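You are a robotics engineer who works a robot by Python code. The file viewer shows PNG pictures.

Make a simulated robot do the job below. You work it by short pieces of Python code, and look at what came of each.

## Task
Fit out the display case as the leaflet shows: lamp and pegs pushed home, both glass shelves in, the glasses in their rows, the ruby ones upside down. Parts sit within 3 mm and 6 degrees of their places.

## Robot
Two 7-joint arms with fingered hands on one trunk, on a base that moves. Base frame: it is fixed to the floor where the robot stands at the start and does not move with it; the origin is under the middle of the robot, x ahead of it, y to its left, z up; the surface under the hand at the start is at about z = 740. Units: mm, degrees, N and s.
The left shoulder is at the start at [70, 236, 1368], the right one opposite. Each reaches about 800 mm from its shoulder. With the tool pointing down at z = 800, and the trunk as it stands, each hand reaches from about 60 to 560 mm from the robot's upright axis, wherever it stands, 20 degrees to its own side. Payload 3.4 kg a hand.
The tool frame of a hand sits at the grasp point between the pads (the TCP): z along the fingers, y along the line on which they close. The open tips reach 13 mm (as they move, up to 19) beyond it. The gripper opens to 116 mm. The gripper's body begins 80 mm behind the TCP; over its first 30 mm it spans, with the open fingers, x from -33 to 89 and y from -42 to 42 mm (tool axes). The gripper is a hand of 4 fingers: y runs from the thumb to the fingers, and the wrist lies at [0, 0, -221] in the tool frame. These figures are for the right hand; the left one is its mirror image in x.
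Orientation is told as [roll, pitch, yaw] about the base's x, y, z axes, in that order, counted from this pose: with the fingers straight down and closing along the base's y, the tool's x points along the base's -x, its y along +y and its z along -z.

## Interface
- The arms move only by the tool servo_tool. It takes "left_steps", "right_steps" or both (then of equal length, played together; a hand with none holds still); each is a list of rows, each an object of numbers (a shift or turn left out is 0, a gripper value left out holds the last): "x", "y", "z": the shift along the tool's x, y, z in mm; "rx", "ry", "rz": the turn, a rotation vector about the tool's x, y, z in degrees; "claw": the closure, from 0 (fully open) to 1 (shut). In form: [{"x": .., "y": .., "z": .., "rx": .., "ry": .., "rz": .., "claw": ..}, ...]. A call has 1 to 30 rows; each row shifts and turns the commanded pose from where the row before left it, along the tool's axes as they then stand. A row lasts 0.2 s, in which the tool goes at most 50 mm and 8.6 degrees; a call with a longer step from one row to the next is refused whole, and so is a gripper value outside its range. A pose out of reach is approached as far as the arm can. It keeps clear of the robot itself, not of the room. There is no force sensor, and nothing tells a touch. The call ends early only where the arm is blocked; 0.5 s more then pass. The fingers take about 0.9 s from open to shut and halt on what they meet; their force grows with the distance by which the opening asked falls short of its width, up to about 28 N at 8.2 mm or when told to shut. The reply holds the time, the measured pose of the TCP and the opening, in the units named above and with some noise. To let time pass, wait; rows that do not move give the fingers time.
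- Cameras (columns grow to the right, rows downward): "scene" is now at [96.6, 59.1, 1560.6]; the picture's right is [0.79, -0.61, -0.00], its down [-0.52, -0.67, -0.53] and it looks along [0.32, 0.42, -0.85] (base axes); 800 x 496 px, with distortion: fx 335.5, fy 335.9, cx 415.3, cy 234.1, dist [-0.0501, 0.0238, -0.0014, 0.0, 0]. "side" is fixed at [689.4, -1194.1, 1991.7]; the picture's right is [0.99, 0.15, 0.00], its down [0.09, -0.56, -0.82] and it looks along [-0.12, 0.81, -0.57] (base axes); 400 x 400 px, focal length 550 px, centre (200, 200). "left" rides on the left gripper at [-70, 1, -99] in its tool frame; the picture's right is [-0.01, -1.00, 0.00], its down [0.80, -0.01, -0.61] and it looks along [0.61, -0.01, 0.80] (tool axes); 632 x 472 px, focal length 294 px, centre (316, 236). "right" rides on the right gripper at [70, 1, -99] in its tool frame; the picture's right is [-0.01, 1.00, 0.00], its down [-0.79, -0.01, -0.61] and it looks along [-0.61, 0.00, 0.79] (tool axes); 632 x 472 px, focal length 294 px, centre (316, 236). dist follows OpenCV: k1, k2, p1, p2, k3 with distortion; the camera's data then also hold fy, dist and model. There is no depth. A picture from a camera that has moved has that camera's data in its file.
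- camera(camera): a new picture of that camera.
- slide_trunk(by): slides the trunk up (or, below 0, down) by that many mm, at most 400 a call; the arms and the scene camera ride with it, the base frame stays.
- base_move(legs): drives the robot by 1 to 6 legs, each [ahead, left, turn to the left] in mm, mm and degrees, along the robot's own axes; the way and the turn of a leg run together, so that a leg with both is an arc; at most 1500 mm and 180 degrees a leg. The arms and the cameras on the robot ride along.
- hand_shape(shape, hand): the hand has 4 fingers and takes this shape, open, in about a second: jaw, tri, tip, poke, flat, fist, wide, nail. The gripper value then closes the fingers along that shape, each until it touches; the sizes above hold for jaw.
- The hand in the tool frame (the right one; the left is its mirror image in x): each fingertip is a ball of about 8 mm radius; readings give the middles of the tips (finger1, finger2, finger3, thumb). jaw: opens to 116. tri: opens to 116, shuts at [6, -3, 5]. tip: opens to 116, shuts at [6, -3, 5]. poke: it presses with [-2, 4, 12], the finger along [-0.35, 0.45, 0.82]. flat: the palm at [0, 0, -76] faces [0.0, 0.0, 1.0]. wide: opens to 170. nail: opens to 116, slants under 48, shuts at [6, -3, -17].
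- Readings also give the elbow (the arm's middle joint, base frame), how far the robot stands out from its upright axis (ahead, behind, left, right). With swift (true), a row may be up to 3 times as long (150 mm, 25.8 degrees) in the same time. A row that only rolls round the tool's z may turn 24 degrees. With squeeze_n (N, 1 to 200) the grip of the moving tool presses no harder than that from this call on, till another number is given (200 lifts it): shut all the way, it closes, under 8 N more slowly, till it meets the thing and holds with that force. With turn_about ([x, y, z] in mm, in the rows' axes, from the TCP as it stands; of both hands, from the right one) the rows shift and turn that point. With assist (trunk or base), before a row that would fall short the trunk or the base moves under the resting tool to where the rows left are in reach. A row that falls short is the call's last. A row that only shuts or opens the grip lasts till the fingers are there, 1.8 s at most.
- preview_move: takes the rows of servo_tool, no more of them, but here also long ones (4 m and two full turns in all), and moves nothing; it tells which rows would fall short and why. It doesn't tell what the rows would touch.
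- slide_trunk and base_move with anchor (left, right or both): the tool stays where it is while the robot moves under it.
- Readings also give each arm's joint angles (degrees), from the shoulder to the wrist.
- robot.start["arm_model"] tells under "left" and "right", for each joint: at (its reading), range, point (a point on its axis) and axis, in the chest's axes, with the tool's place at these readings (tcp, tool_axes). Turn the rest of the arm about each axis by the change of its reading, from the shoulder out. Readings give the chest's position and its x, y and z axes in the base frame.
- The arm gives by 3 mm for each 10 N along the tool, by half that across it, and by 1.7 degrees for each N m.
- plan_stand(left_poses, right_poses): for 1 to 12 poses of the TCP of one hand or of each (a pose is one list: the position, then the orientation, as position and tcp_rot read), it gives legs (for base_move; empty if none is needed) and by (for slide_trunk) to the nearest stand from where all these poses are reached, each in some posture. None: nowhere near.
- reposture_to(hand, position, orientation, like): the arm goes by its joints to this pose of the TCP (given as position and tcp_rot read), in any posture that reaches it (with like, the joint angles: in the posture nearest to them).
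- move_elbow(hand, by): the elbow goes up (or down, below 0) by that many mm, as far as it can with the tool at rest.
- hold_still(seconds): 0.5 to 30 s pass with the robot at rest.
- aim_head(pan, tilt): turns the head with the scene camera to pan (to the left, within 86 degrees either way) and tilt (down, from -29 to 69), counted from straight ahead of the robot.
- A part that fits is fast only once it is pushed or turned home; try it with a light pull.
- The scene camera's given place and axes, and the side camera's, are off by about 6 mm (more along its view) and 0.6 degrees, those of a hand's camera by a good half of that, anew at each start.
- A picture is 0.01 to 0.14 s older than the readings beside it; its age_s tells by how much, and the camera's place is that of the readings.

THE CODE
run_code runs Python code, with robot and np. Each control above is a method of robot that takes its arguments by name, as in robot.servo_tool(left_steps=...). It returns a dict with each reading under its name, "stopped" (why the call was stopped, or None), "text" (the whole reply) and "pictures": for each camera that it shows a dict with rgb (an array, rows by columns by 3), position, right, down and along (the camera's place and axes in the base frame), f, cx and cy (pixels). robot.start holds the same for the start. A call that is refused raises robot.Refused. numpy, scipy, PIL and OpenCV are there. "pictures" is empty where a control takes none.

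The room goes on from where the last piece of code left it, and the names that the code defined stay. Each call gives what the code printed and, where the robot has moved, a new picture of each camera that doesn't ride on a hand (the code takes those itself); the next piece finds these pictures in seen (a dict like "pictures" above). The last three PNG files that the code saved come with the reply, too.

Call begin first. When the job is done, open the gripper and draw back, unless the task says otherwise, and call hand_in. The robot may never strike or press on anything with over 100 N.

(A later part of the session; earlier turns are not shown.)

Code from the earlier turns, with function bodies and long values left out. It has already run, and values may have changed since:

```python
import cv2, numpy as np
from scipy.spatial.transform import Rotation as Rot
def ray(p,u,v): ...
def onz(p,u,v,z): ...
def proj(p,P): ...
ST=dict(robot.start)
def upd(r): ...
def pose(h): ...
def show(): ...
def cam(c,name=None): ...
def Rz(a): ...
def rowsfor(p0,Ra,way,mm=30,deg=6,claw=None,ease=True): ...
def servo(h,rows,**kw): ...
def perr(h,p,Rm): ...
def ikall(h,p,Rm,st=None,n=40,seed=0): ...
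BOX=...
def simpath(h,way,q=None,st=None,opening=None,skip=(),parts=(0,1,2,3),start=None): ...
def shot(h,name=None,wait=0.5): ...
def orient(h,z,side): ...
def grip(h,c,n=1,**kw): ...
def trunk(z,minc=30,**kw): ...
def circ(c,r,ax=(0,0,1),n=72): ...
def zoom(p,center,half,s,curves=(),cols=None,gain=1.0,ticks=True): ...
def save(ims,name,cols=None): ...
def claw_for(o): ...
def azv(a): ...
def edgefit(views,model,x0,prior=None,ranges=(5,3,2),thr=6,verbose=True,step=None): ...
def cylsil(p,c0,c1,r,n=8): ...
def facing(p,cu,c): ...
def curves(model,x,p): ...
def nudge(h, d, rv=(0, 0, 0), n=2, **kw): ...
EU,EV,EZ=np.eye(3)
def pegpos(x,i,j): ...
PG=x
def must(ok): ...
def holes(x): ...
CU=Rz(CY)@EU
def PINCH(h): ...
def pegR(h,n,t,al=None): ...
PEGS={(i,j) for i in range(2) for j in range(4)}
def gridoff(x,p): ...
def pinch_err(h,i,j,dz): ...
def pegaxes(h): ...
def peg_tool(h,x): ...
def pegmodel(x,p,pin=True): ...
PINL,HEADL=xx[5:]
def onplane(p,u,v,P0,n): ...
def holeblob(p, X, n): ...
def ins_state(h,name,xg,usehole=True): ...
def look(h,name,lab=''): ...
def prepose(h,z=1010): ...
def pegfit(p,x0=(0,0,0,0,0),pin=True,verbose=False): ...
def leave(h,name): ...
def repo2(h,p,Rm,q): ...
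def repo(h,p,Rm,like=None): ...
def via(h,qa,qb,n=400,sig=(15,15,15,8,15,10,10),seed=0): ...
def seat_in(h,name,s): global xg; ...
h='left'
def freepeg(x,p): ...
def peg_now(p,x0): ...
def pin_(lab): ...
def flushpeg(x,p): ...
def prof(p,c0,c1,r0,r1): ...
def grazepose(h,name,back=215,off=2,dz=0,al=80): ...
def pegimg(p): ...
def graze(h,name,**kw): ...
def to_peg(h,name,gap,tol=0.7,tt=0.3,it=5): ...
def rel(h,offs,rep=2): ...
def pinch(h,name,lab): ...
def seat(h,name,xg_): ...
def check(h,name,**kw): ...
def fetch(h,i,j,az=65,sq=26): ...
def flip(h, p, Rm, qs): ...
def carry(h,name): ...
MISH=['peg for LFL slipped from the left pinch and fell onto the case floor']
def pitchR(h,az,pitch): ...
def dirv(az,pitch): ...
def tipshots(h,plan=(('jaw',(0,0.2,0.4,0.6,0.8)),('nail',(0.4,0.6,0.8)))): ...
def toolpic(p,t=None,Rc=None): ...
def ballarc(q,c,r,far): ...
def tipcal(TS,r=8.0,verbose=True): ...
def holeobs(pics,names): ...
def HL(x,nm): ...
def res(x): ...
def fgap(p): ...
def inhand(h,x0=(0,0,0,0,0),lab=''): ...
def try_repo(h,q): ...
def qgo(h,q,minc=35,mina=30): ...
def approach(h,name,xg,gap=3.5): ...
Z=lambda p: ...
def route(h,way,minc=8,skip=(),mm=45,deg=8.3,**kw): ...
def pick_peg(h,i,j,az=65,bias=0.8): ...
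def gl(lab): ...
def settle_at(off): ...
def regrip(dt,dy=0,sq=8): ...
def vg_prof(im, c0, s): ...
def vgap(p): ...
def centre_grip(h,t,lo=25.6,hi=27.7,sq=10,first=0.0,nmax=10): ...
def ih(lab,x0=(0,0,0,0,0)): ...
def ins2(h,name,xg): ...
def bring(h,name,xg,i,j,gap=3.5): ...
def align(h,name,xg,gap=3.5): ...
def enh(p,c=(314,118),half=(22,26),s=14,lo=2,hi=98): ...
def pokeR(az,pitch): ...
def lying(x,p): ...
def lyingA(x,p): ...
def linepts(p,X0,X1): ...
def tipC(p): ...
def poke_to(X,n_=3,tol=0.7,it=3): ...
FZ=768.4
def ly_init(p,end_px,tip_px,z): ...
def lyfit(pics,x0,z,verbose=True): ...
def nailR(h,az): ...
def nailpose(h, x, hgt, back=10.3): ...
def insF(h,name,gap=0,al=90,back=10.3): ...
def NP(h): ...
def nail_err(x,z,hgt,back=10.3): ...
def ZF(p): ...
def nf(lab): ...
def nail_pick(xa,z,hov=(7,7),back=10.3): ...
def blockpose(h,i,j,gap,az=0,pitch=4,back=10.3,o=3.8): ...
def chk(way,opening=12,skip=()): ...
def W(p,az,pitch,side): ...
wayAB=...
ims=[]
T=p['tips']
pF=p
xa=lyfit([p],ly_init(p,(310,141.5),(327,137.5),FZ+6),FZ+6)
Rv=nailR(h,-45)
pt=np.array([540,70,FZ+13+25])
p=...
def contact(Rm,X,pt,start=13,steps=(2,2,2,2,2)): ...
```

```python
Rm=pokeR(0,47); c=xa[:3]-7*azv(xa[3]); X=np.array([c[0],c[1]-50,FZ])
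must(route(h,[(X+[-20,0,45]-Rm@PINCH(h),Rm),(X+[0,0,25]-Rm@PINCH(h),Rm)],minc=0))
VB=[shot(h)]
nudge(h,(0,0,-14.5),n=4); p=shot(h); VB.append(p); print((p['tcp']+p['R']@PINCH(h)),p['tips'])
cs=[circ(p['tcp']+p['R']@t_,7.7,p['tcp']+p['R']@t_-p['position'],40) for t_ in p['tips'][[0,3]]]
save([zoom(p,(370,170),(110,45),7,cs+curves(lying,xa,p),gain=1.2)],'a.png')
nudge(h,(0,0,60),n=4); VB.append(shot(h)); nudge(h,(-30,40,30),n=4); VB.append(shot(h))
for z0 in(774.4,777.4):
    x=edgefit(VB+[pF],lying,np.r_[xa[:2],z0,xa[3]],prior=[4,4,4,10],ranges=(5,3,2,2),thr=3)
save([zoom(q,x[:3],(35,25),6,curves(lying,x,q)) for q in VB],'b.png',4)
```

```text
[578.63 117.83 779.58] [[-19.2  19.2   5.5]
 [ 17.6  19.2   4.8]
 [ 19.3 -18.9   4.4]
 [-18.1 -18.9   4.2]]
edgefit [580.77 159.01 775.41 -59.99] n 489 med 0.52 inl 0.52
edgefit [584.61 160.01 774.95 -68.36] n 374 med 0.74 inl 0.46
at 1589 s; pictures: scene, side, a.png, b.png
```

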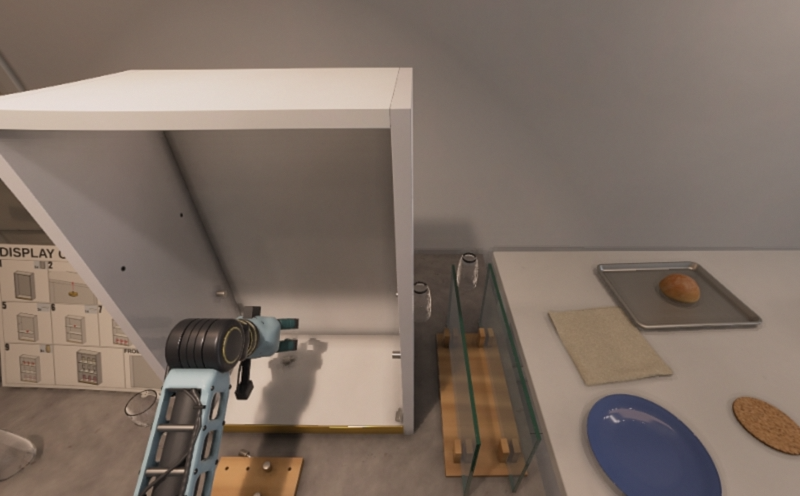

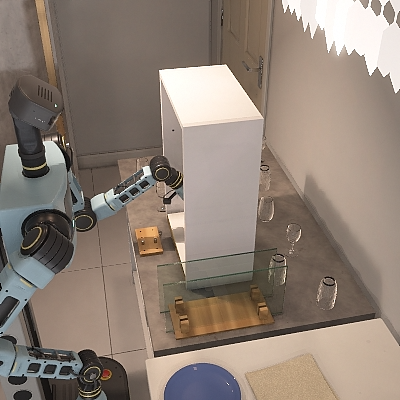

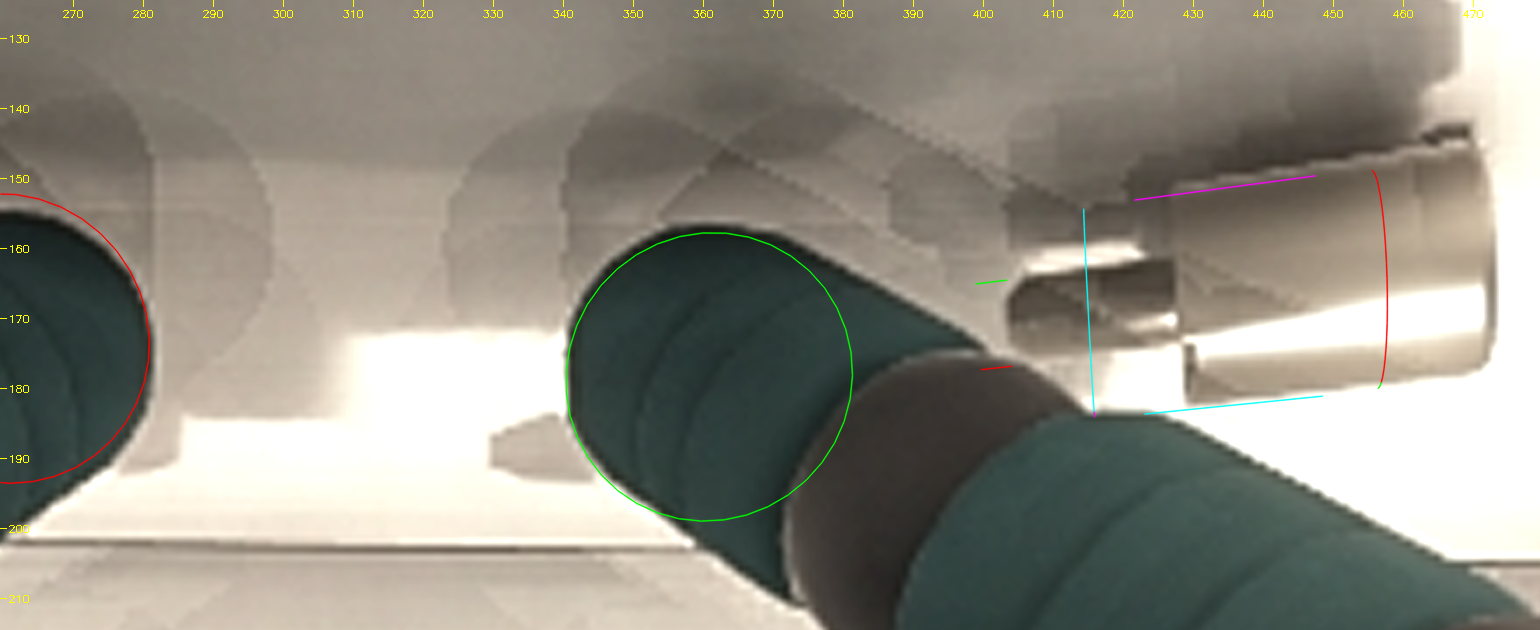

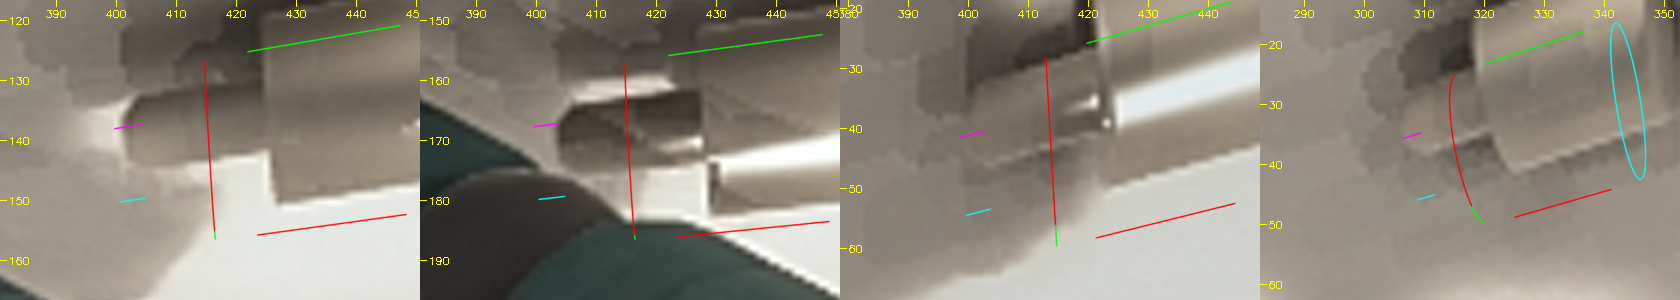

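```python
def tri2(obs):
    A=np.zeros((3,3)); b=np.zeros(3)
    for p,uv in obs:
        o,d=ray(p,*uv); d=d/np.linalg.norm(d); M=np.eye(3)-np.outer(d,d); A+=M; b+=M@o
    X=np.linalg.solve(A,b); return X,[np.round(proj(p,X)-uv,1) for p,uv in obs]
X,r_=tri2(list(zip(VB,[(401,140),(403.5,169.5),(400,39.5),(306,35)]))); print(X,r_)
x=edgefit(VB,lying,np.r_[X-9*azv(-68),-68],prior=[4,4,4,10],ranges=(4,3,2,2),thr=3)
x=edgefit(VB+[pF],lying,x,prior=[4,4,4,10],ranges=(3,2,2),thr=3)
save([zoom(q,x[:3]-4*azv(-68),(40,25),5,curves(lying,x,q)) for q in VB+[pF]],'b.png',3)
```

```text
[582.29 153.62 775.32] [array([ 0.8, -0.6]), array([-1.9,  0.7]), array([0.6, 0.6]), array([ 0.2, -0.7])]
edgefit [578.54 161.58 775.43 -65.78] n 350 med 0.26 inl 0.68
edgefit [578.35 161.45 775.62 -65.69] n 453 med 0.44 inl 0.65
at 1589 s; pictures: b.png
```

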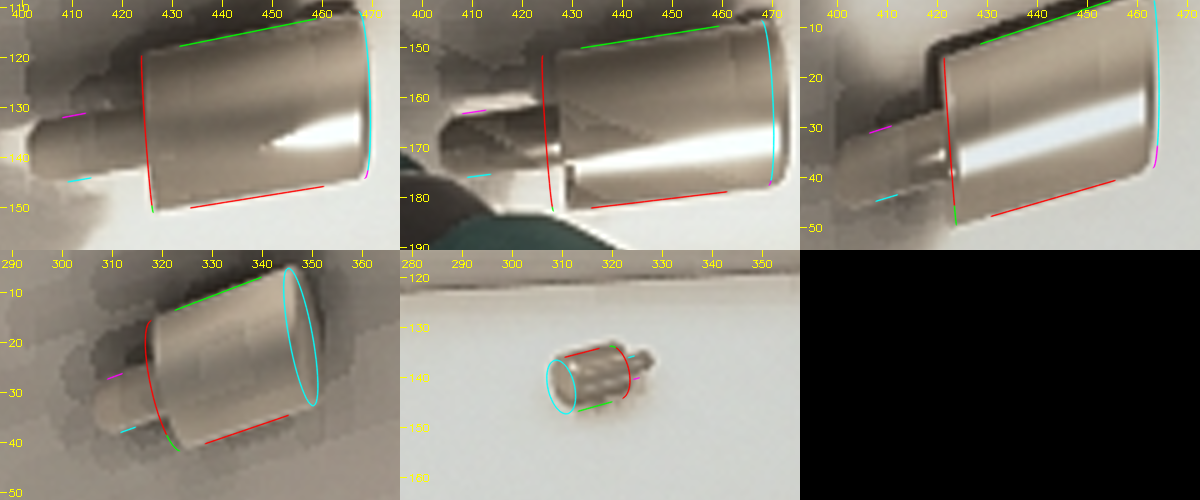

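```python
FZ=769.5; xa=x.copy(); xa[2]=FZ+6
BOX['case_f']=((438,-105,735),(668,294,770))
def PF(h): return np.array([19.0 if h=='left' else -19.0,0,4.5])
def sidepose(h,x,hgt=1.0,pitch=8,back=10.0):
    Rm=pitchR(h,x[3],pitch); return np.array(x[:3])-back*azv(x[3])+[0,0,hgt]-Rm@PF(h),Rm
def downpose(h,i,j,gap,az=0,pitch=8,extra=3):
    Rm=pitchR(h,az,90+pitch-extra) if True else None
    return pegpos(PG,i,j)+[0,0,753.5+19.2+gap]-Rm@PF(h),Rm
for st in((6,-113,0,1175.),(6,-113,0,1280.),(-90,-113,0,1175.),(-90,-113,0,1280.),(-150,-60,0,1200.)):
  for v,ij in((30,(0,0)),(200,(0,3))):
    ps=sidepose(h,[472,v,775.5,0]); pd=downpose(h,*ij,5)
    sols=ikall(h,*ps,st,16); best=None
    for q in sols[:6]:
        r=simpath(h,[(ps[0]+[-20,0,50],pitchR(h,0,25)),(pd[0]+[20,0,40],pitchR(h,0,65)),pd],q=q,st=st,start=ps,opening=12,skip=('block','case_f','loosepeg2'))
        if r[0] and (best is None or r[3]>best[1][3]): best=(q,r)
    print(st,v,None if best is None else (np.round(best[0]),np.round(best[1][2]),round(best[1][3]),best[1][1]))
```

```text
(6, -113, 0, 1175.0) 30 None
(6, -113, 0, 1175.0) 200 None
(6, -113, 0, 1280.0) 30 None
(6, -113, 0, 1280.0) 200 (array([-21.,  19.,  -9.,  77.,  27.,  28.,  83.]), array([ -8.,  13.,   6.,  99.,  13., -98.,  86.]), 17, (25.4, 'case_l', 3))
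(-90, -113, 0, 1175.0) 30 None
(-90, -113, 0, 1175.0) 200 (array([-10.,  -4.,  17.,  92.,  91., -17.,  -4.]), array([  19.,   -4.,   20.,   93.,  -13., -114.,   68.]), 1, (25.3, 'case_l', 3))
(-90, -113, 0, 1280.0) 30 None
(-90, -113, 0, 1280.0) 200 (array([ -1.,  18., -13.,  60.,  26.,  26.,  85.]), array([ 14.,  11.,   3.,  76.,  10., -95.,  84.]), 20, (25.2, 'case_l', 3))
(-150, -60, 0, 1200.0) 30 (array([  7.,  -5., -22.,  67.,  73.,  24.,  20.]), array([ 28., -16.,   8.,  72., 162., 104., -92.]), 1, (25.4, 'counter', 3))
(-150, -60, 0, 1200.0) 200 (array([ 1.,  6., -3., 75., 19.,  6., 78.]), array([  28.,   -1.,    8.,   74.,   -6., -106.,   82.]), 9, (25.3, 'case_l', 3))
at 1589 s; pictures: none, as the robot has not moved
```

```python
PAIR='near'
def NP(h): return np.array([19.0*(1 if (h=='left')==(PAIR=='far') else -1),0,-17.0])
def nailR(h,az): return orient(h,-EZ,azv(az)*(-1 if PAIR=='far' else 1))
must(route(h,[(np.array([510,130,860.]),pose(h)[1])],minc=15)); trunk(1280); show()
pp,Rm=nailpose(h,xa,40)
way=[(np.array([530,140,860.]),orient(h,dirv(0,75),-CU)),(np.array([545,150,835.]),orient(h,-EZ,azv(-150))),(pp+[-10,0,15],orient(h,-EZ,azv(-105))),(pp,Rm)]
chk(way,22)
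xs=np.array([478,195,FZ+6,5.]); chk(way+[nailpose(h,xa,3),nailpose(h,xs,8)],22,skip=('case_f','loosepegA'))
```

```text
chest 1276.6
left C [509.23 129.56 964.  ] x [0.73 0.   0.68] y [ 0. -1.  0.] z [ 0.68  0.   -0.73] open 23.2 jaw q [-5.0, 2.3, -0.2, 124.6, 1.4, -76.6, -88.2] elbow [  79.03  135.2  1003.4 ]
right C [ 111.73 -456.71  710.9 ] x [-0.28  0.94 -0.19] y [ 0.96  0.26 -0.11] z [-0.06 -0.22 -0.97] open 21.9 jaw q [-55.2, 20.1, 0.4, 115.0, 0.4, -64.7, -0.4] elbow [-119.04 -440.41 1106.8 ]
base [   6.42 -113.24    0.  ] chest z 1276.6 out [534.0, 263.0, 298.0, 392.0] t 1592.7
True (71.7, 'case_f', 3) [ 14.   3.   0.  91.   3. -91. -90.] 24
True (40.8, 'loosepegA', 3) [ 31.  -1.   7.  65.  -4. -95. -66.] 20
True (19.4, 'loosepegA', 3) [ 36.  -2.  18.  54. -12. -88. -28.] 20
True (4.3, 'loosepegA', 3) [ 41.  -3.  25.  44. -19. -82.   9.] 20
every row is in reach
True (77.9, 'case_l', 3) [ 14.   3.   0.  91.   3. -91. -90.] 24
True (53.9, 'case_b', 2) [ 31.  -1.   7.  65.  -4. -95. -66.] 20
True (31.0, 'case_l', 2) [ 36.  -2.  18.  54. -12. -88. -28.] 20
True (23.4, 'case_b', 3) [ 41.  -3.  25.  44. -19. -82.   9.] 20
True (8.0, 'counter', 3) [ 46.   1.  25.  26. -19. -71.  12.] 24
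True (7.9, 'loosepeg2', 3) [ 20. -20.  39.  81. -28. -85.  63.] 3
every row is in reach
at 1593 s; pictures: scene, side
```

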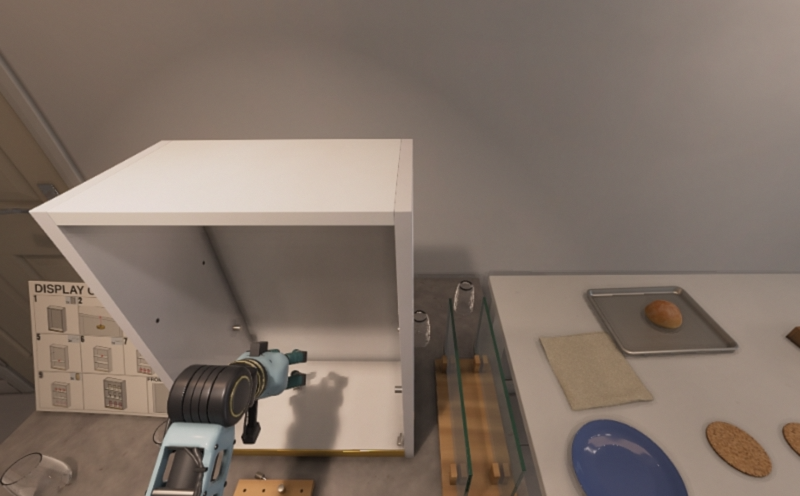

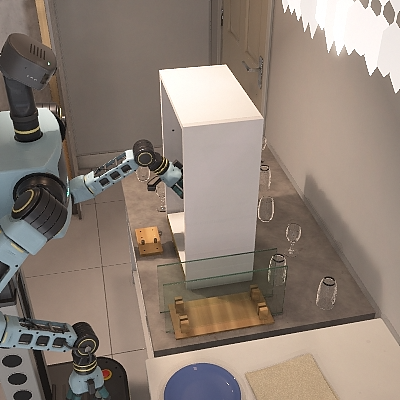

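```python
trunk(1250)
upd(robot.hand_shape(shape='nail',hand=h)); grip(h,claw_for(22),n=4,squeeze_n=200)
BOX.pop('loosepegA',None)
way[-1]=(pp+[-8,0,0],Rm)
must(route(h,way,minc=8)); p=shot(h); show()
xa=lyfit([p],xa,FZ+6)
save([p['rgb'],zoom(p,xa[:3],(40,30),7,curves(lying,xa,p))],'a.png',2)
Rp_=p['R']; 
for uv in((5,245),(604,272)):
    o,d=ray(p,*uv); dt=Rp_.T@d; ot=Rp_.T@(o-p['tcp']); print(ot+dt*((-25-ot[0])/dt[0]))
```

```text
chest 1252.4
left C [558.68 187.32 797.8 ] x [-0.41  0.91  0.  ] y [0.91 0.41 0.  ] z [-0.  0. -1.] open 22.4 nail q [38.1, -5.5, 24.4, 54.5, -19.0, -88.7, 8.0] elbow [ 266.57  113.04 1053.5 ]
right C [ 113.05 -454.64  682.9 ] x [-0.29  0.94 -0.2 ] y [ 0.96  0.27 -0.11] z [-0.06 -0.22 -0.97] open 21.9 jaw q [-54.9, 20.0, 0.2, 114.4, 0.3, -64.4, -0.4] elbow [-119.09 -442.21 1080.7 ]
base [   6.42 -113.24    0.  ] chest z 1253.2 out [631.0, 263.0, 353.0, 391.0] t 1602.5
edgefit [578.33 160.3  -66.44] n 111 med 0.24 inl 0.87
[-25.    69.15 -45.83]
[-25.   -63.13 -52.81]
at 1603 s; pictures: scene, side, a.png
```

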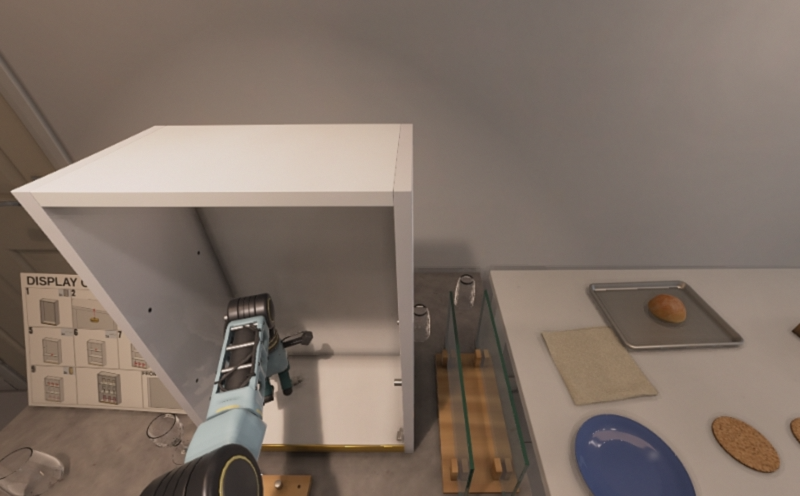

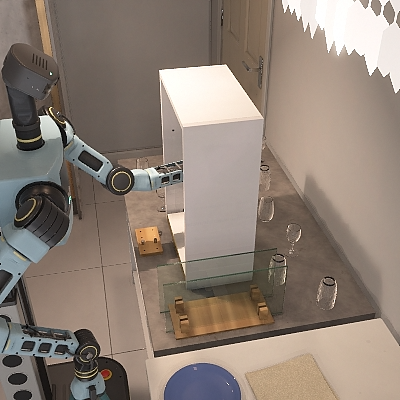

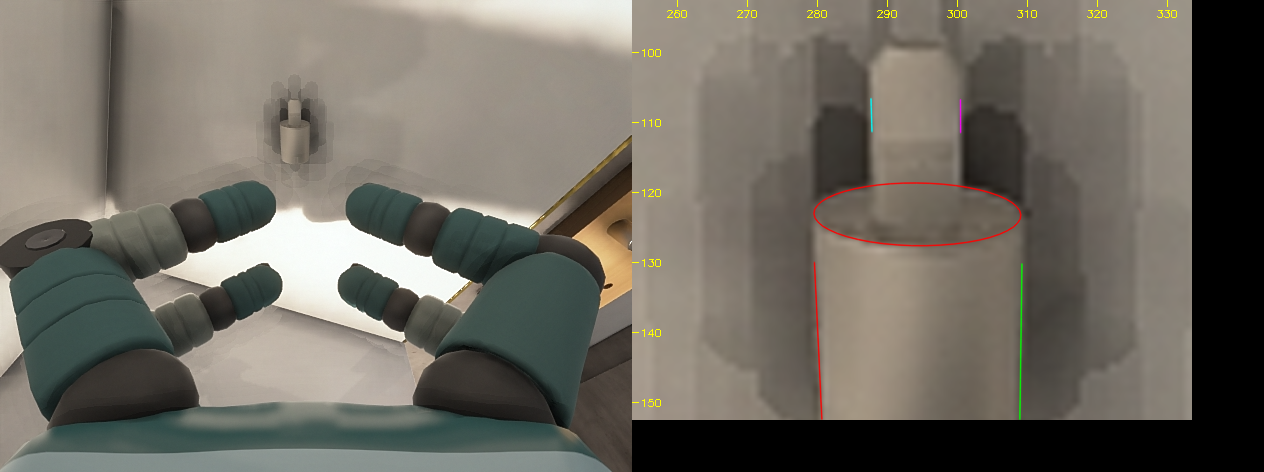

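```python
ims=[]
def ZN(p,s=4): ims.append(zoom(p,proj(toolpic(p),NP(h)+[0,0,3]),(50,45),s,gain=1.3))
def nail_down(xa,z,hov=(7,7),back=9.5):
    for hg in hov:
        xa,e,rv,p=nail_err(xa,z,hg,back)
        nudge(h,e,rv*[0.5,0.5,1] if np.abs(rv).max()>1.2 else (0,0,0),n=max(2,int(np.linalg.norm(e)/7)+1))
    xa,e,rv,p=nail_err(xa,z,7,back); ims.append(zoom(p,xa[:3]-4*azv(xa[3]),(50,45),4,curves(lying,xa,p),gain=1.2))
    nudge(h,np.r_[e[:2]*0.7,e[2]-6.5],n=4); return xa
def hop(x0,x1,lift=7.5,nrows=6,back=9.5):
    p0,Ra=pose(h); d=nailpose(h,x1,0,back)[0]-nailpose(h,x0,0,back)[0]; Rb=Rz(x1[3]-x0[3])@Ra
    ts=np.cumsum(np.sin(np.linspace(0,np.pi,nrows+2)[1:-1])); ts/=ts[-1]
    way=[(p0+[0,0,lift],Ra)]+[(p0+d*t_+[0,0,lift],Rz((x1[3]-x0[3])*t_)@Ra) for t_ in ts]+[(p0+d+[0,0,3.0],Rb)]
    rows=rowsfor(p0,Ra,way,mm=140,deg=25,ease=False); rows.insert(1,{}); return rows
xa=nail_down(xa,FZ+6); p=shot(h,wait=0); print('down',p['tcp'][2]+17-FZ); ZN(p)
xs=np.array([478,192,FZ+6,5.]); rows=hop(xa,xs); print(len(rows))
grip(h,1,squeeze_n=4); p=shot(h,wait=0); ZN(p)
servo(h,rows,swift=True); p=shot(h,wait=0); print(p['tcp'][2]+17-FZ,p['tips']); ZN(p)
save(ims,'a.png',4)
```

```text
peg [578.38 160.35 775.5  -66.55] e [  8.49  -1.25 -32.11] rv [-0.14 -0.08 -0.75]
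peg [578.93 159.85 775.5  -66.5 ] e [ 1.2   0.47 -1.16] rv [-0.13 -0.02 -0.72]
peg [577.49 160.18 775.5  -66.09] e [ 0.3  -0.93  0.08] rv [-0.11 -0.07 -0.32]
down 8.784565588578857
9
8.718410826568856 [[-19.7  11.6 -17.7]
 [ 19.    5.9 -18.5]
 [ 18.5  -6.4 -18.9]
 [-18.1 -12.5 -17.5]]
at 1612 s; pictures: scene, side, a.png
```

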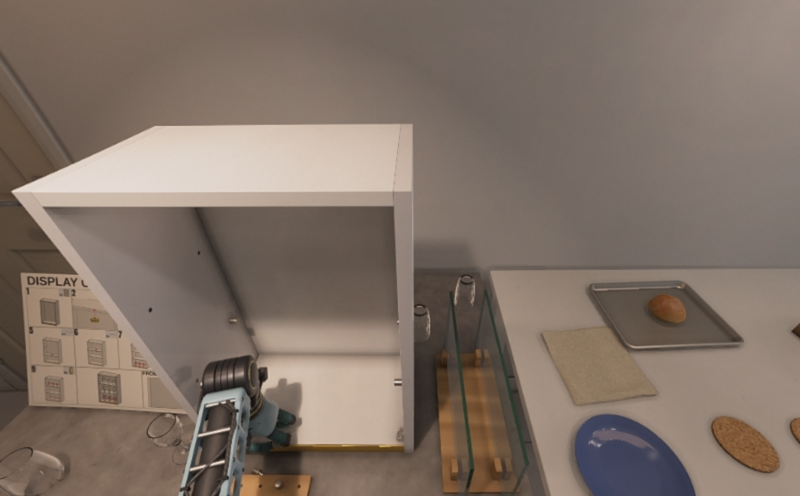

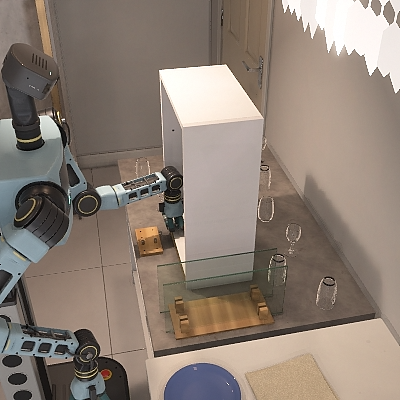

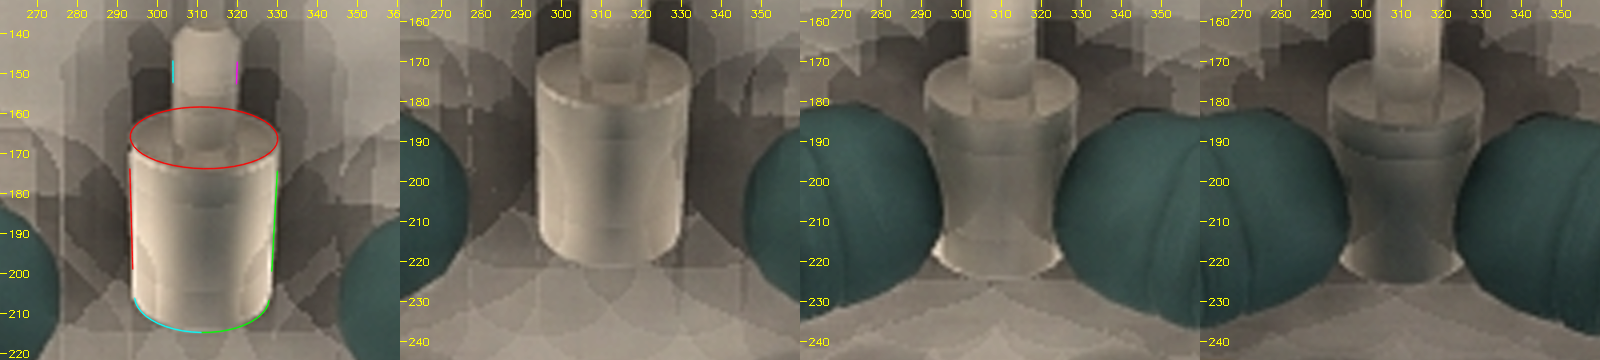

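```python
servo(h,[{'claw':claw_for(10)},{'claw':claw_for(15)},{'claw':claw_for(21)},{},{},{}],squeeze_n=200)
nudge(h,(0,0,10),n=3); nudge(h,(0,0,25),n=3); p=shot(h); xa=lyfit([p],xs,FZ+6); print(xa)
save([zoom(p,xa[:3],(40,35),6,curves(lying,xa,p))],'a.png')
nudge(h,(0,0,25),n=2); upd(robot.hand_shape(shape='jaw',hand=h)); grip(h,claw_for(23),n=3)
ps,Rs_=sidepose(h,xa,22,12)
waySP=[(np.array([470,190,860.]),pitchR(h,xa[3],65)),(np.array([465,190,850.]),pitchR(h,xa[3],35)),(ps,Rs_)]
chk(waySP+[sidepose(h,xa,1.5,11)],23,skip=('case_f',)); show()
```

```text
edgefit [477.66 191.59   2.75] n 102 med 0.37 inl 0.72
[477.66 191.59 775.5    2.75]
True (25.4, 'case_l', 3) [ -2.  -7.  16. 114.  -0. -86.  75.] 13
True (28.0, 'case_l', 3) [-23. -10.  16. 117.  18. -40.  64.] 12
True (10.8, 'block', 2) [-27.  15.  -3.  95.  46.  13.  60.] 16
True (-11.5, 'block', 2) [-24.  18.  -7.  89.  45.  19.  63.] 41
every row is in reach
left C [453.69 191.56 821.8 ] x [-1.   -0.1   0.01] y [-0.1   1.    0.01] z [-0.01  0.   -1.  ] open 21.7 jaw q [12.6, -3.8, 14.4, 93.8, -7.4, -105.2, 80.2] elbow [162.21 114.47 991.7 ]
right C [ 112.   -454.88  683.  ] x [-0.28  0.94 -0.19] y [ 0.96  0.26 -0.11] z [-0.06 -0.22 -0.97] open 21.9 jaw q [-54.8, 20.0, 0.2, 114.3, 0.3, -64.5, -0.4] elbow [-119.46 -437.57 1082.5 ]
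base [   6.42 -113.24    0.  ] chest z 1253.6 out [544.0, 263.0, 360.0, 391.0] t 1620.5
at 1621 s; pictures: scene, side, a.png
```

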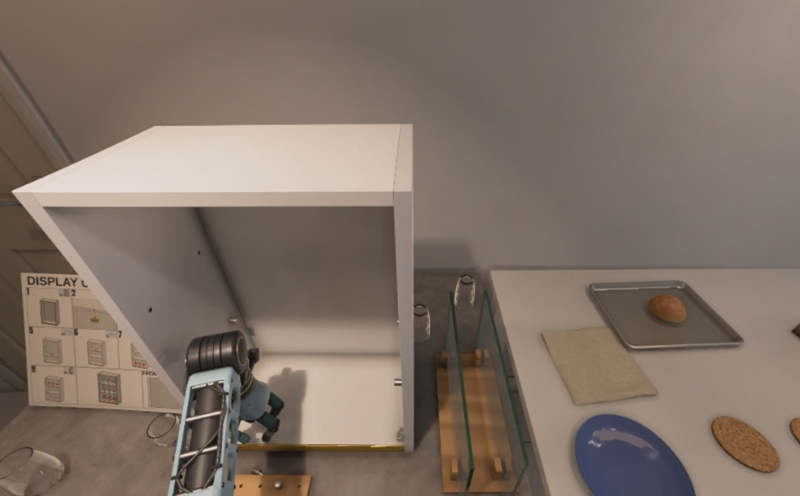

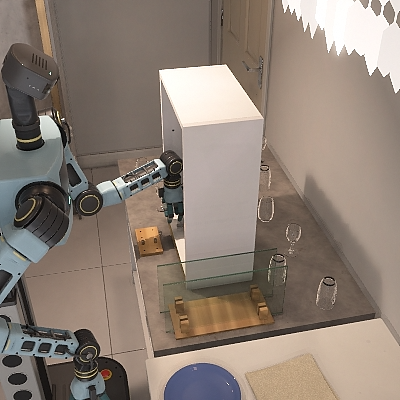

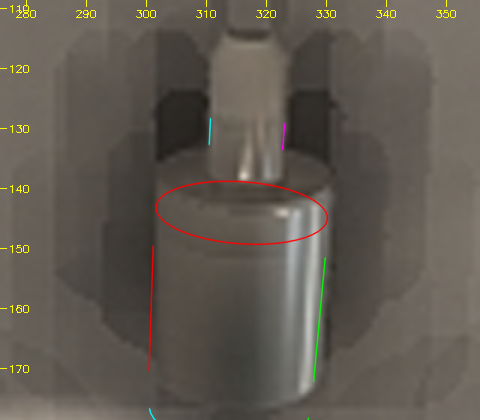

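```python
print(BOX['block'])
def upd_block():
    BOX['block']=((317,86,740),(398,231,753.7))
    for k in [k for k in BOX if k.startswith('bp')]: BOX.pop(k)
    for ij in PEGS:
        c=pegpos(PG,*ij); BOX['bp%d%d'%ij]=((c[0]-6,c[1]-6,753),(c[0]+6,c[1]+6,768.5))
upd_block(); print(PEGS)
xa[:2]+=2*azv(xa[3])[:2]
ps,Rs_=sidepose(h,xa,22,12); waySP[-1]=(ps,Rs_)
chk(waySP+[sidepose(h,xa,1.5,12)],23,skip=('case_f',))
must(route(h,waySP,minc=8,mm=30,deg=6)); p=shot(h); show(); print(perr(h,ps,Rs_))
xa=lyfit([p],xa,FZ+6)
save([p['rgb'],zoom(p,xa[:3],(40,35),6,curves(lying,xa,p))],'a.png',2); save([zoom(cam('side'),(150,225),(45,40),9)],'b.png')
```

```text
((317, 86, 740), (398, 231, 768))
{(0, 1), (1, 1)}
True (25.4, 'case_l', 3) [ -2.  -7.  16. 114.  -0. -86.  75.] 13
True (28.0, 'case_l', 3) [-23. -10.  16. 117.  18. -40.  64.] 12
True (25.1, 'block', 2) [-27.  15.  -2.  95.  46.  12.  60.] 16
True (4.5, 'block', 2) [-24.  17.  -6.  89.  46.  17.  62.] 40
every row is in reach
left C [467.82 187.66 816.4 ] x [-0.21 -0.01 -0.98] y [-0.05  1.   -0.01] z [ 0.98  0.05 -0.21] open 22.0 jaw q [-27.1, 11.5, -0.4, 95.6, 34.5, 10.5, 67.9] elbow [ -19.91  178.55 1001.7 ]
right C [ 111.34 -456.03  683.7 ] x [-0.28  0.94 -0.19] y [ 0.96  0.26 -0.11] z [-0.05 -0.22 -0.97] open 21.9 jaw q [-54.8, 20.0, 0.2, 114.3, 0.3, -64.5, -0.4] elbow [-119.11 -437.49 1081.  ]
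base [   6.42 -113.24    0.  ] chest z 1254.1 out [484.0, 263.0, 354.0, 391.0] t 1625.9
(array([1.39, 3.53, 0.62]), array([0.29, 0.02, 0.02]))
edgefit [480.69 191.62   5.07] n 114 med 0.22 inl 0.88
at 1626 s; pictures: scene, side, a.png, b.png
```

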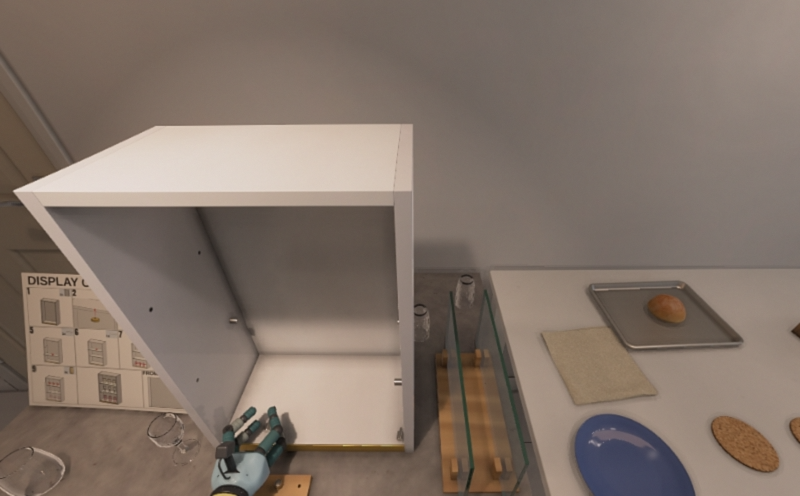

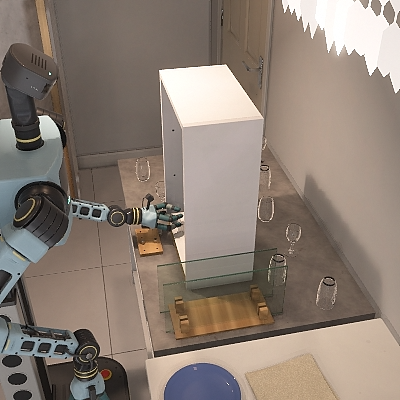

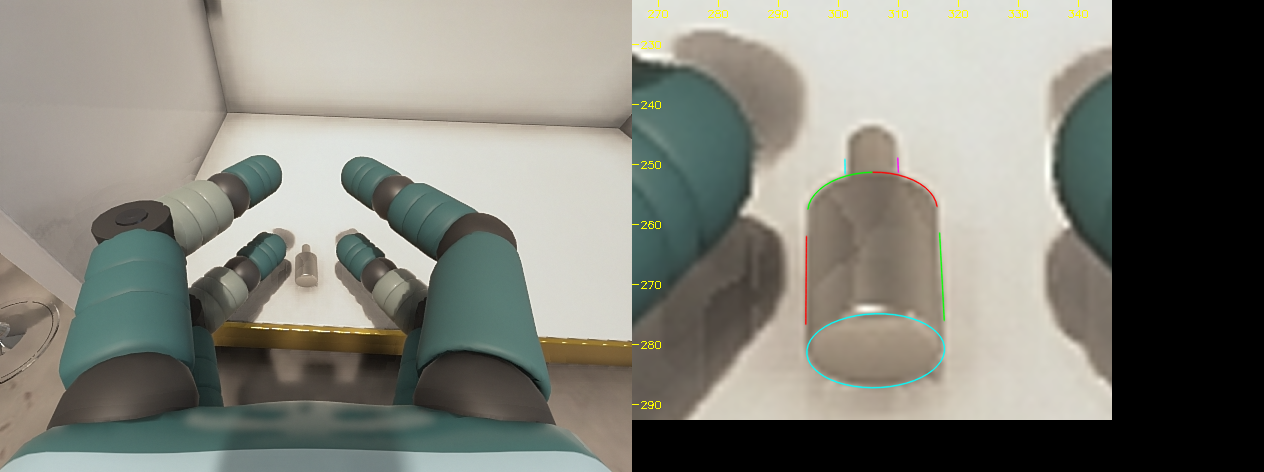

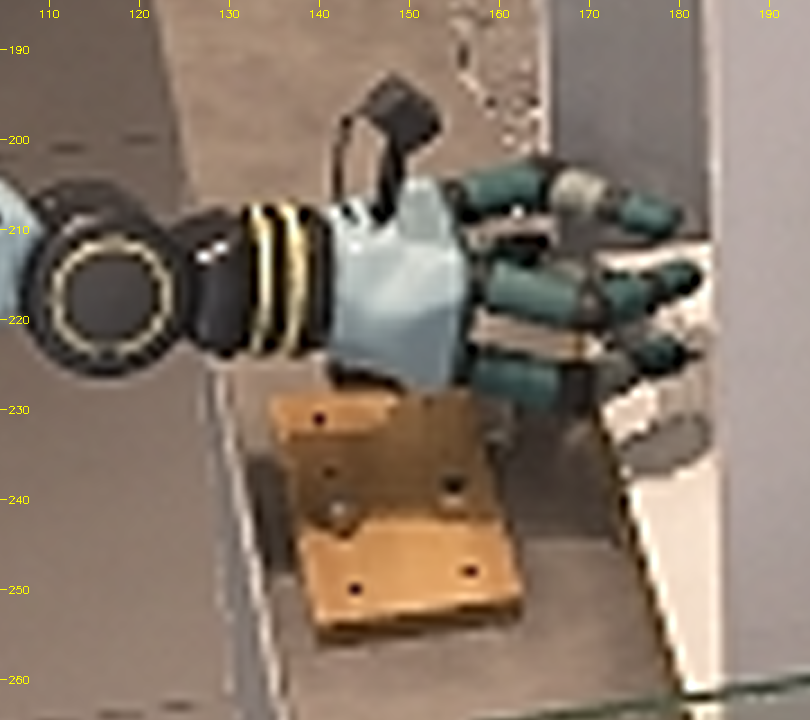

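```python
ims=[]
def ZS(p,cs=()): ims.append(zoom(p,proj(toolpic(p),PF(h)),(42,38),5,cs,gain=1.1))
def side_err(x,hgt,pitch=12):
    p=shot(h); x=lyfit([p],x,FZ+6,verbose=False); pp,Rm=sidepose(h,x,hgt,pitch); e=pp-p['tcp']; rv=Rot.from_matrix(Rm@p['R'].T).as_rotvec(degrees=True)
    print('peg',x,'e',e,'rv',rv); return x,e,rv,p
def side_down(xa,pitch=12):
    for hg in(7,5):
        xa,e,rv,p=side_err(xa,hg,pitch); nudge(h,e,rv if np.abs(rv).max()>1.5 else (0,0,0),n=max(2,int(np.linalg.norm(e)/7)+1))
    xa,e,rv,p=side_err(xa,5,pitch); ZS(p,curves(lying,xa,p))
    nudge(h,np.r_[e[:2]*0.7,e[2]-3],n=2)
    for k in range(3):
        p=shot(h,wait=0); print(' cmd',2-1.7*k,'tip centre over axis',(p['tcp']+p['R']@PF(h))[2]-FZ-6,p['tips'][1:3].round(1).tolist())
        if k<2: nudge(h,(0,0,-1.7),n=2)
    ZS(p); return xa
xa=side_down(xa); save(ims,'a.png',2)
pd=downpose(h,0,3,7,0,8,3); print(pd[0])
wayD=[(pose(h)[0]+[-5,0,25],pitchR(h,4,18)),(np.array([420,205,830.]),pitchR(h,3,55)),(pd[0]+[8,0,22],pitchR(h,0,90)),pd]
chk(wayD,12,skip=('case_f',))
```

```text
peg [480.73 191.56 775.5    4.9 ] e [  2.96   2.25 -15.12] rv [0.24 0.07 2.18]
peg [482.16 191.49 775.5    4.68] e [ 1.47  0.25 -3.18] rv [-0.23  0.18  0.18]
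peg [480.29 191.56 775.5    4.44] e [-1.7  -0.28  2.23] rv [-0.24  0.26 -0.1 ]
 cmd 2.0 tip centre over axis 3.5013155310247157 [[18.8, 18.7, 4.8], [18.7, -19.2, 4.9]]
 cmd 0.30000000000000004 tip centre over axis 1.3089790975523101 [[18.8, 18.7, 4.8], [18.7, -19.2, 4.9]]
 cmd -1.4 tip centre over axis 1.2886542865715 [[18.8, 18.7, 4.8], [18.7, -19.2, 4.9]]
[354.29 212.73 782.53]
True (32.5, 'case_l', 3) [-28.   5.   6. 102.  35.  -2.  62.] 28
True (27.0, 'case_l', 3) [-20.  -9.  19. 121.  10. -66.  70.] 13
True (29.2, 'case_l', 3) [  -6.   -1.   17.  110.    1. -104.   73.] 11
True (13.7, 'block', 3) [  -5.   -0.   16.  104.   -0. -105.   74.] 10
every row is in reach
at 1631 s; pictures: scene, side, a.png
```

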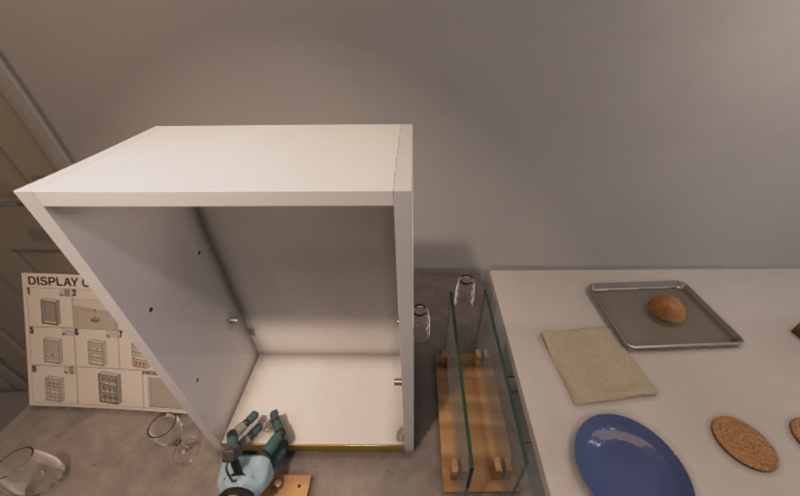

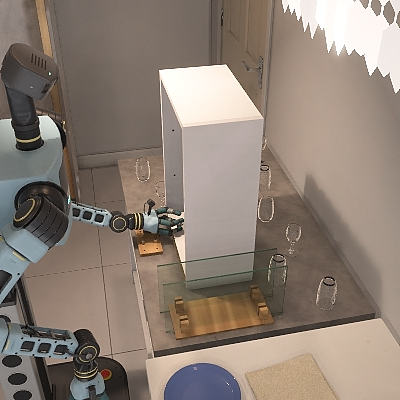

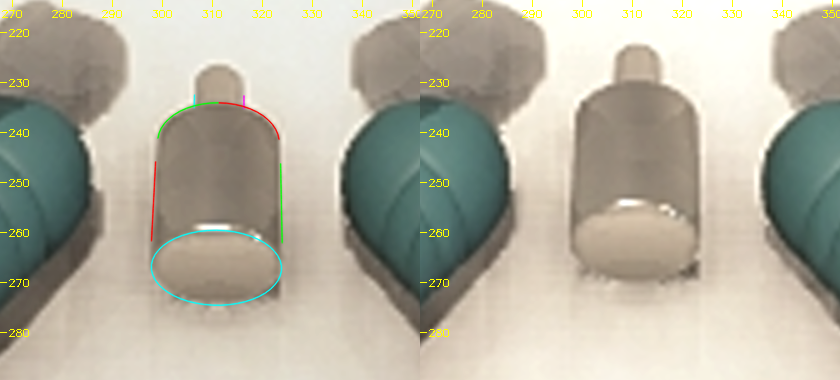

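```python
import inspect
ims=[]
servo(h,[{'claw':claw_for(15.5)},{}]); o=grip(h,1,n=2,squeeze_n=5); p=shot(h,wait=0); print('open',o,p['tips'].round(1).tolist()); ZS(p)
nudge(h,(0,0,8),n=2); p=shot(h,wait=0); print('open',ST['left_opening'],p['tips'].round(1).tolist()); ZS(p)
save(ims,'a.png')
```

```text
open 0.7 [[-19.5, 5.7, 4.2], [19.9, 11.7, 5.0], [18.3, -11.9, 6.2], [-18.0, -6.2, 4.4]]
open 0.6 [[-19.5, 5.7, 4.2], [18.4, 11.4, 4.7], [18.3, -11.9, 6.2], [-18.0, -6.2, 4.4]]
at 1635 s; pictures: scene, side, a.png
```

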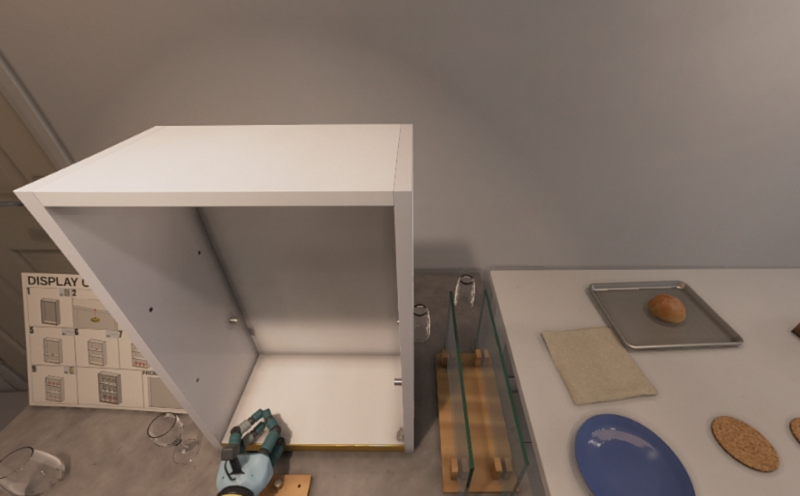

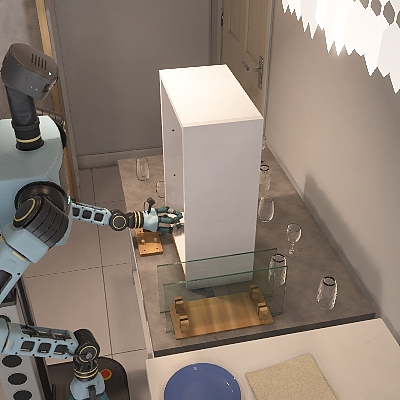

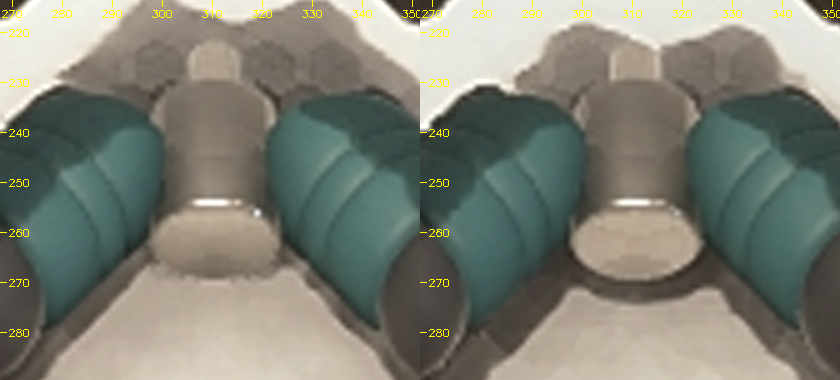

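```python
ims=[]
ok=route(h,wayD,minc=-3,skip=('block','loosepeg2','case_f'))
p=shot(h,wait=0); print(ok,ST['t'],p['tips'].round(1).tolist(),p['tcp']); ZS(p)
X=pegpos(PG,0,3)+[0,0,753.5]
ims.append(zoom(p,proj(toolpic(p),PF(h)),(100,80),3,[circ(X,3.25)],gain=1.1))
save(ims,'a.png')
```

```text
True 1637.7 [[-19.5, 5.7, 4.2], [18.4, 11.4, 4.7], [18.3, -11.9, 6.2], [-18.0, -6.2, 4.4]] [353.76 214.35 781.89]
at 1638 s; pictures: scene, side, a.png
```

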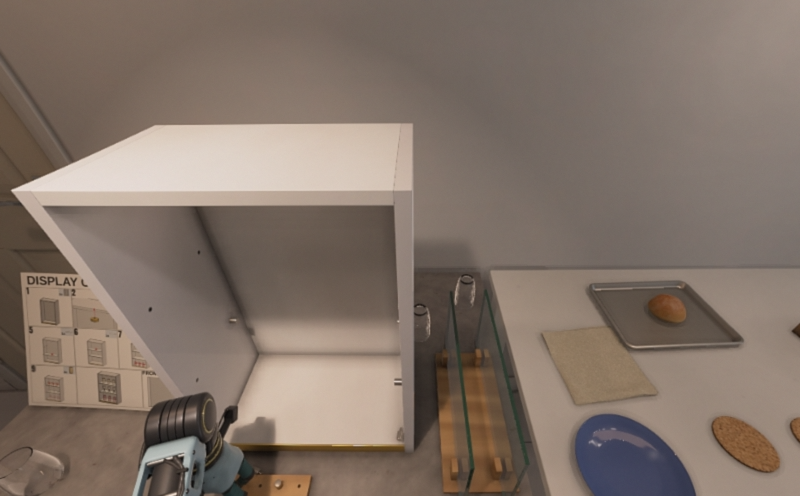

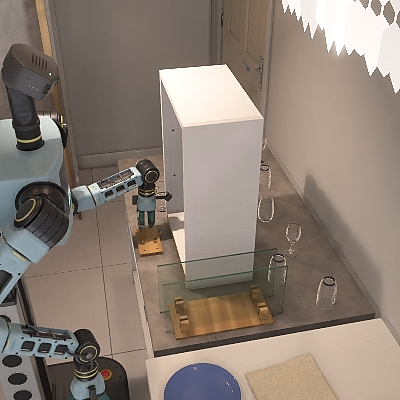

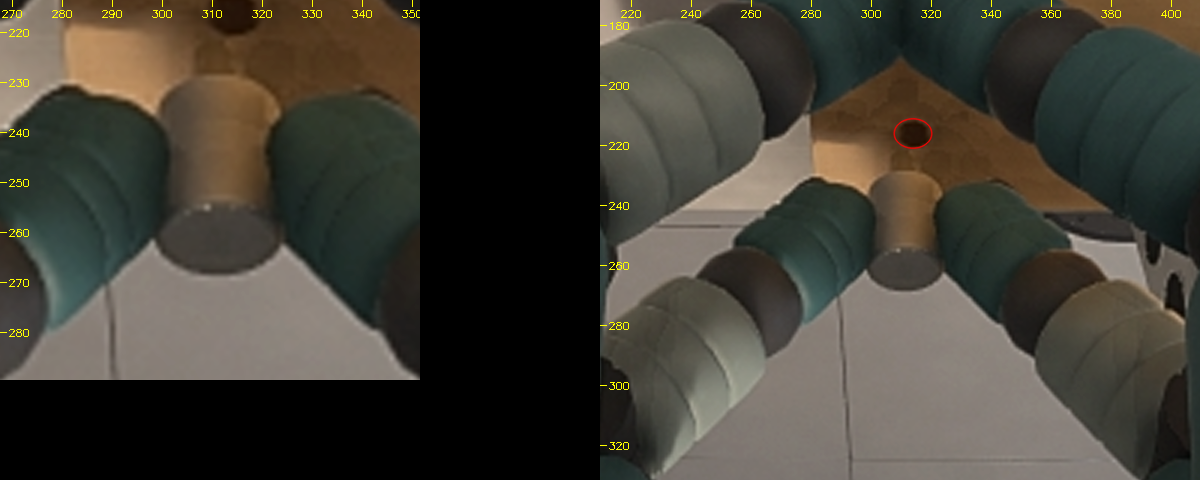

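```python
def sidepeg(x,p,pitch=12):
    # x: o (toward far side), y, along, tilt(o), tilt(y)
    sx=1 if h=='left' else -1; a_=np.radians(pitch)
    a=np.array([-sx*np.sin(a_),0,np.cos(a_)]); t_=np.array([sx*np.cos(a_),0,np.sin(a_)]); y=np.array([0,1.,0])
    c=PF(h)+x[0]*t_+x[1]*y+x[2]*a; a=a+np.tan(np.radians(x[3]))*t_+np.tan(np.radians(x[4]))*y; a/=np.linalg.norm(a)
    return p['tcp']+p['R']@(c+10*a),p['R']@a
def sidemodel(x,p):
    s,a=sidepeg(x,p); out=[]
    out+=cylsil(p,s-3*a,s,5.9,6)
    cu=circ(s,5.9,a,48); out.append((cu,facing(p,cu,s)))
    c=s-HEADL*a; cu=circ(c,5.85,a,72); out.append((cu,np.ones(len(cu),bool)))
    out+=cylsil(p,s+4.5*a,s+6.5*a,2.45,5)
    return out
def side_state(i,j,x0=(1,0,0,0,0)):
    p=shot(h,wait=0); x=edgefit([p],sidemodel,x0,prior=[1,1,1.5,3,3],ranges=(4,2,2),thr=3); s,a=sidepeg(x,p); tip=s+PINL*a
    X=pegpos(PG,i,j)+[0,0,753.5]; b=holeblob(p,X,-EZ); Y=onz(p,*b,753.5) if b else X
    print('tip',tip,'a',a,'hole',X,Y); return x,tip,a,Y,p
x,tip,a,Y,p=side_state(0,3)
save([zoom(p,proj(toolpic(p),PF(h)),(42,45),8,curves(sidemodel,x,p)+[tip[None],np.r_[tip[:2],753.5][None]],gain=1.3)],'a.png')
```

```text
edgefit [ 2.54 -0.48  1.26 -3.    1.28] n 116 med 0.24 inl 0.84
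tip [335.34 214.14 758.72] a [ 0.17  0.02 -0.99] hole [334.97 212.73 753.5 ] [334.81 212.48 753.5 ]
at 1638 s; pictures: a.png
```

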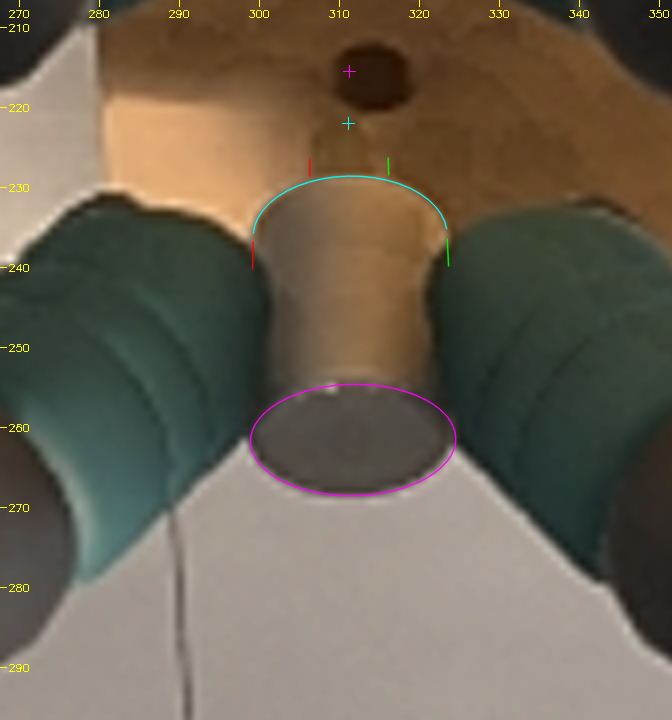

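```python
nudge(h,np.r_[Y[:2]-tip[:2],-3.5],n=2)
x,tip,a,Y,p=side_state(0,3,x)
save([zoom(p,proj(toolpic(p),PF(h)),(42,45),8,curves(sidemodel,x,p)+[tip[None],np.r_[tip[:2],753.5][None]],gain=1.3)],'a.png')
```

```text
edgefit [ 2.49 -0.47  1.25 -2.55  1.43] n 116 med 0.25 inl 0.82
tip [334.71 212.31 755.34] a [ 0.16  0.02 -0.99] hole [334.97 212.73 753.5 ] [335.25 213.3  753.5 ]
at 1638 s; pictures: scene, side, a.png
```

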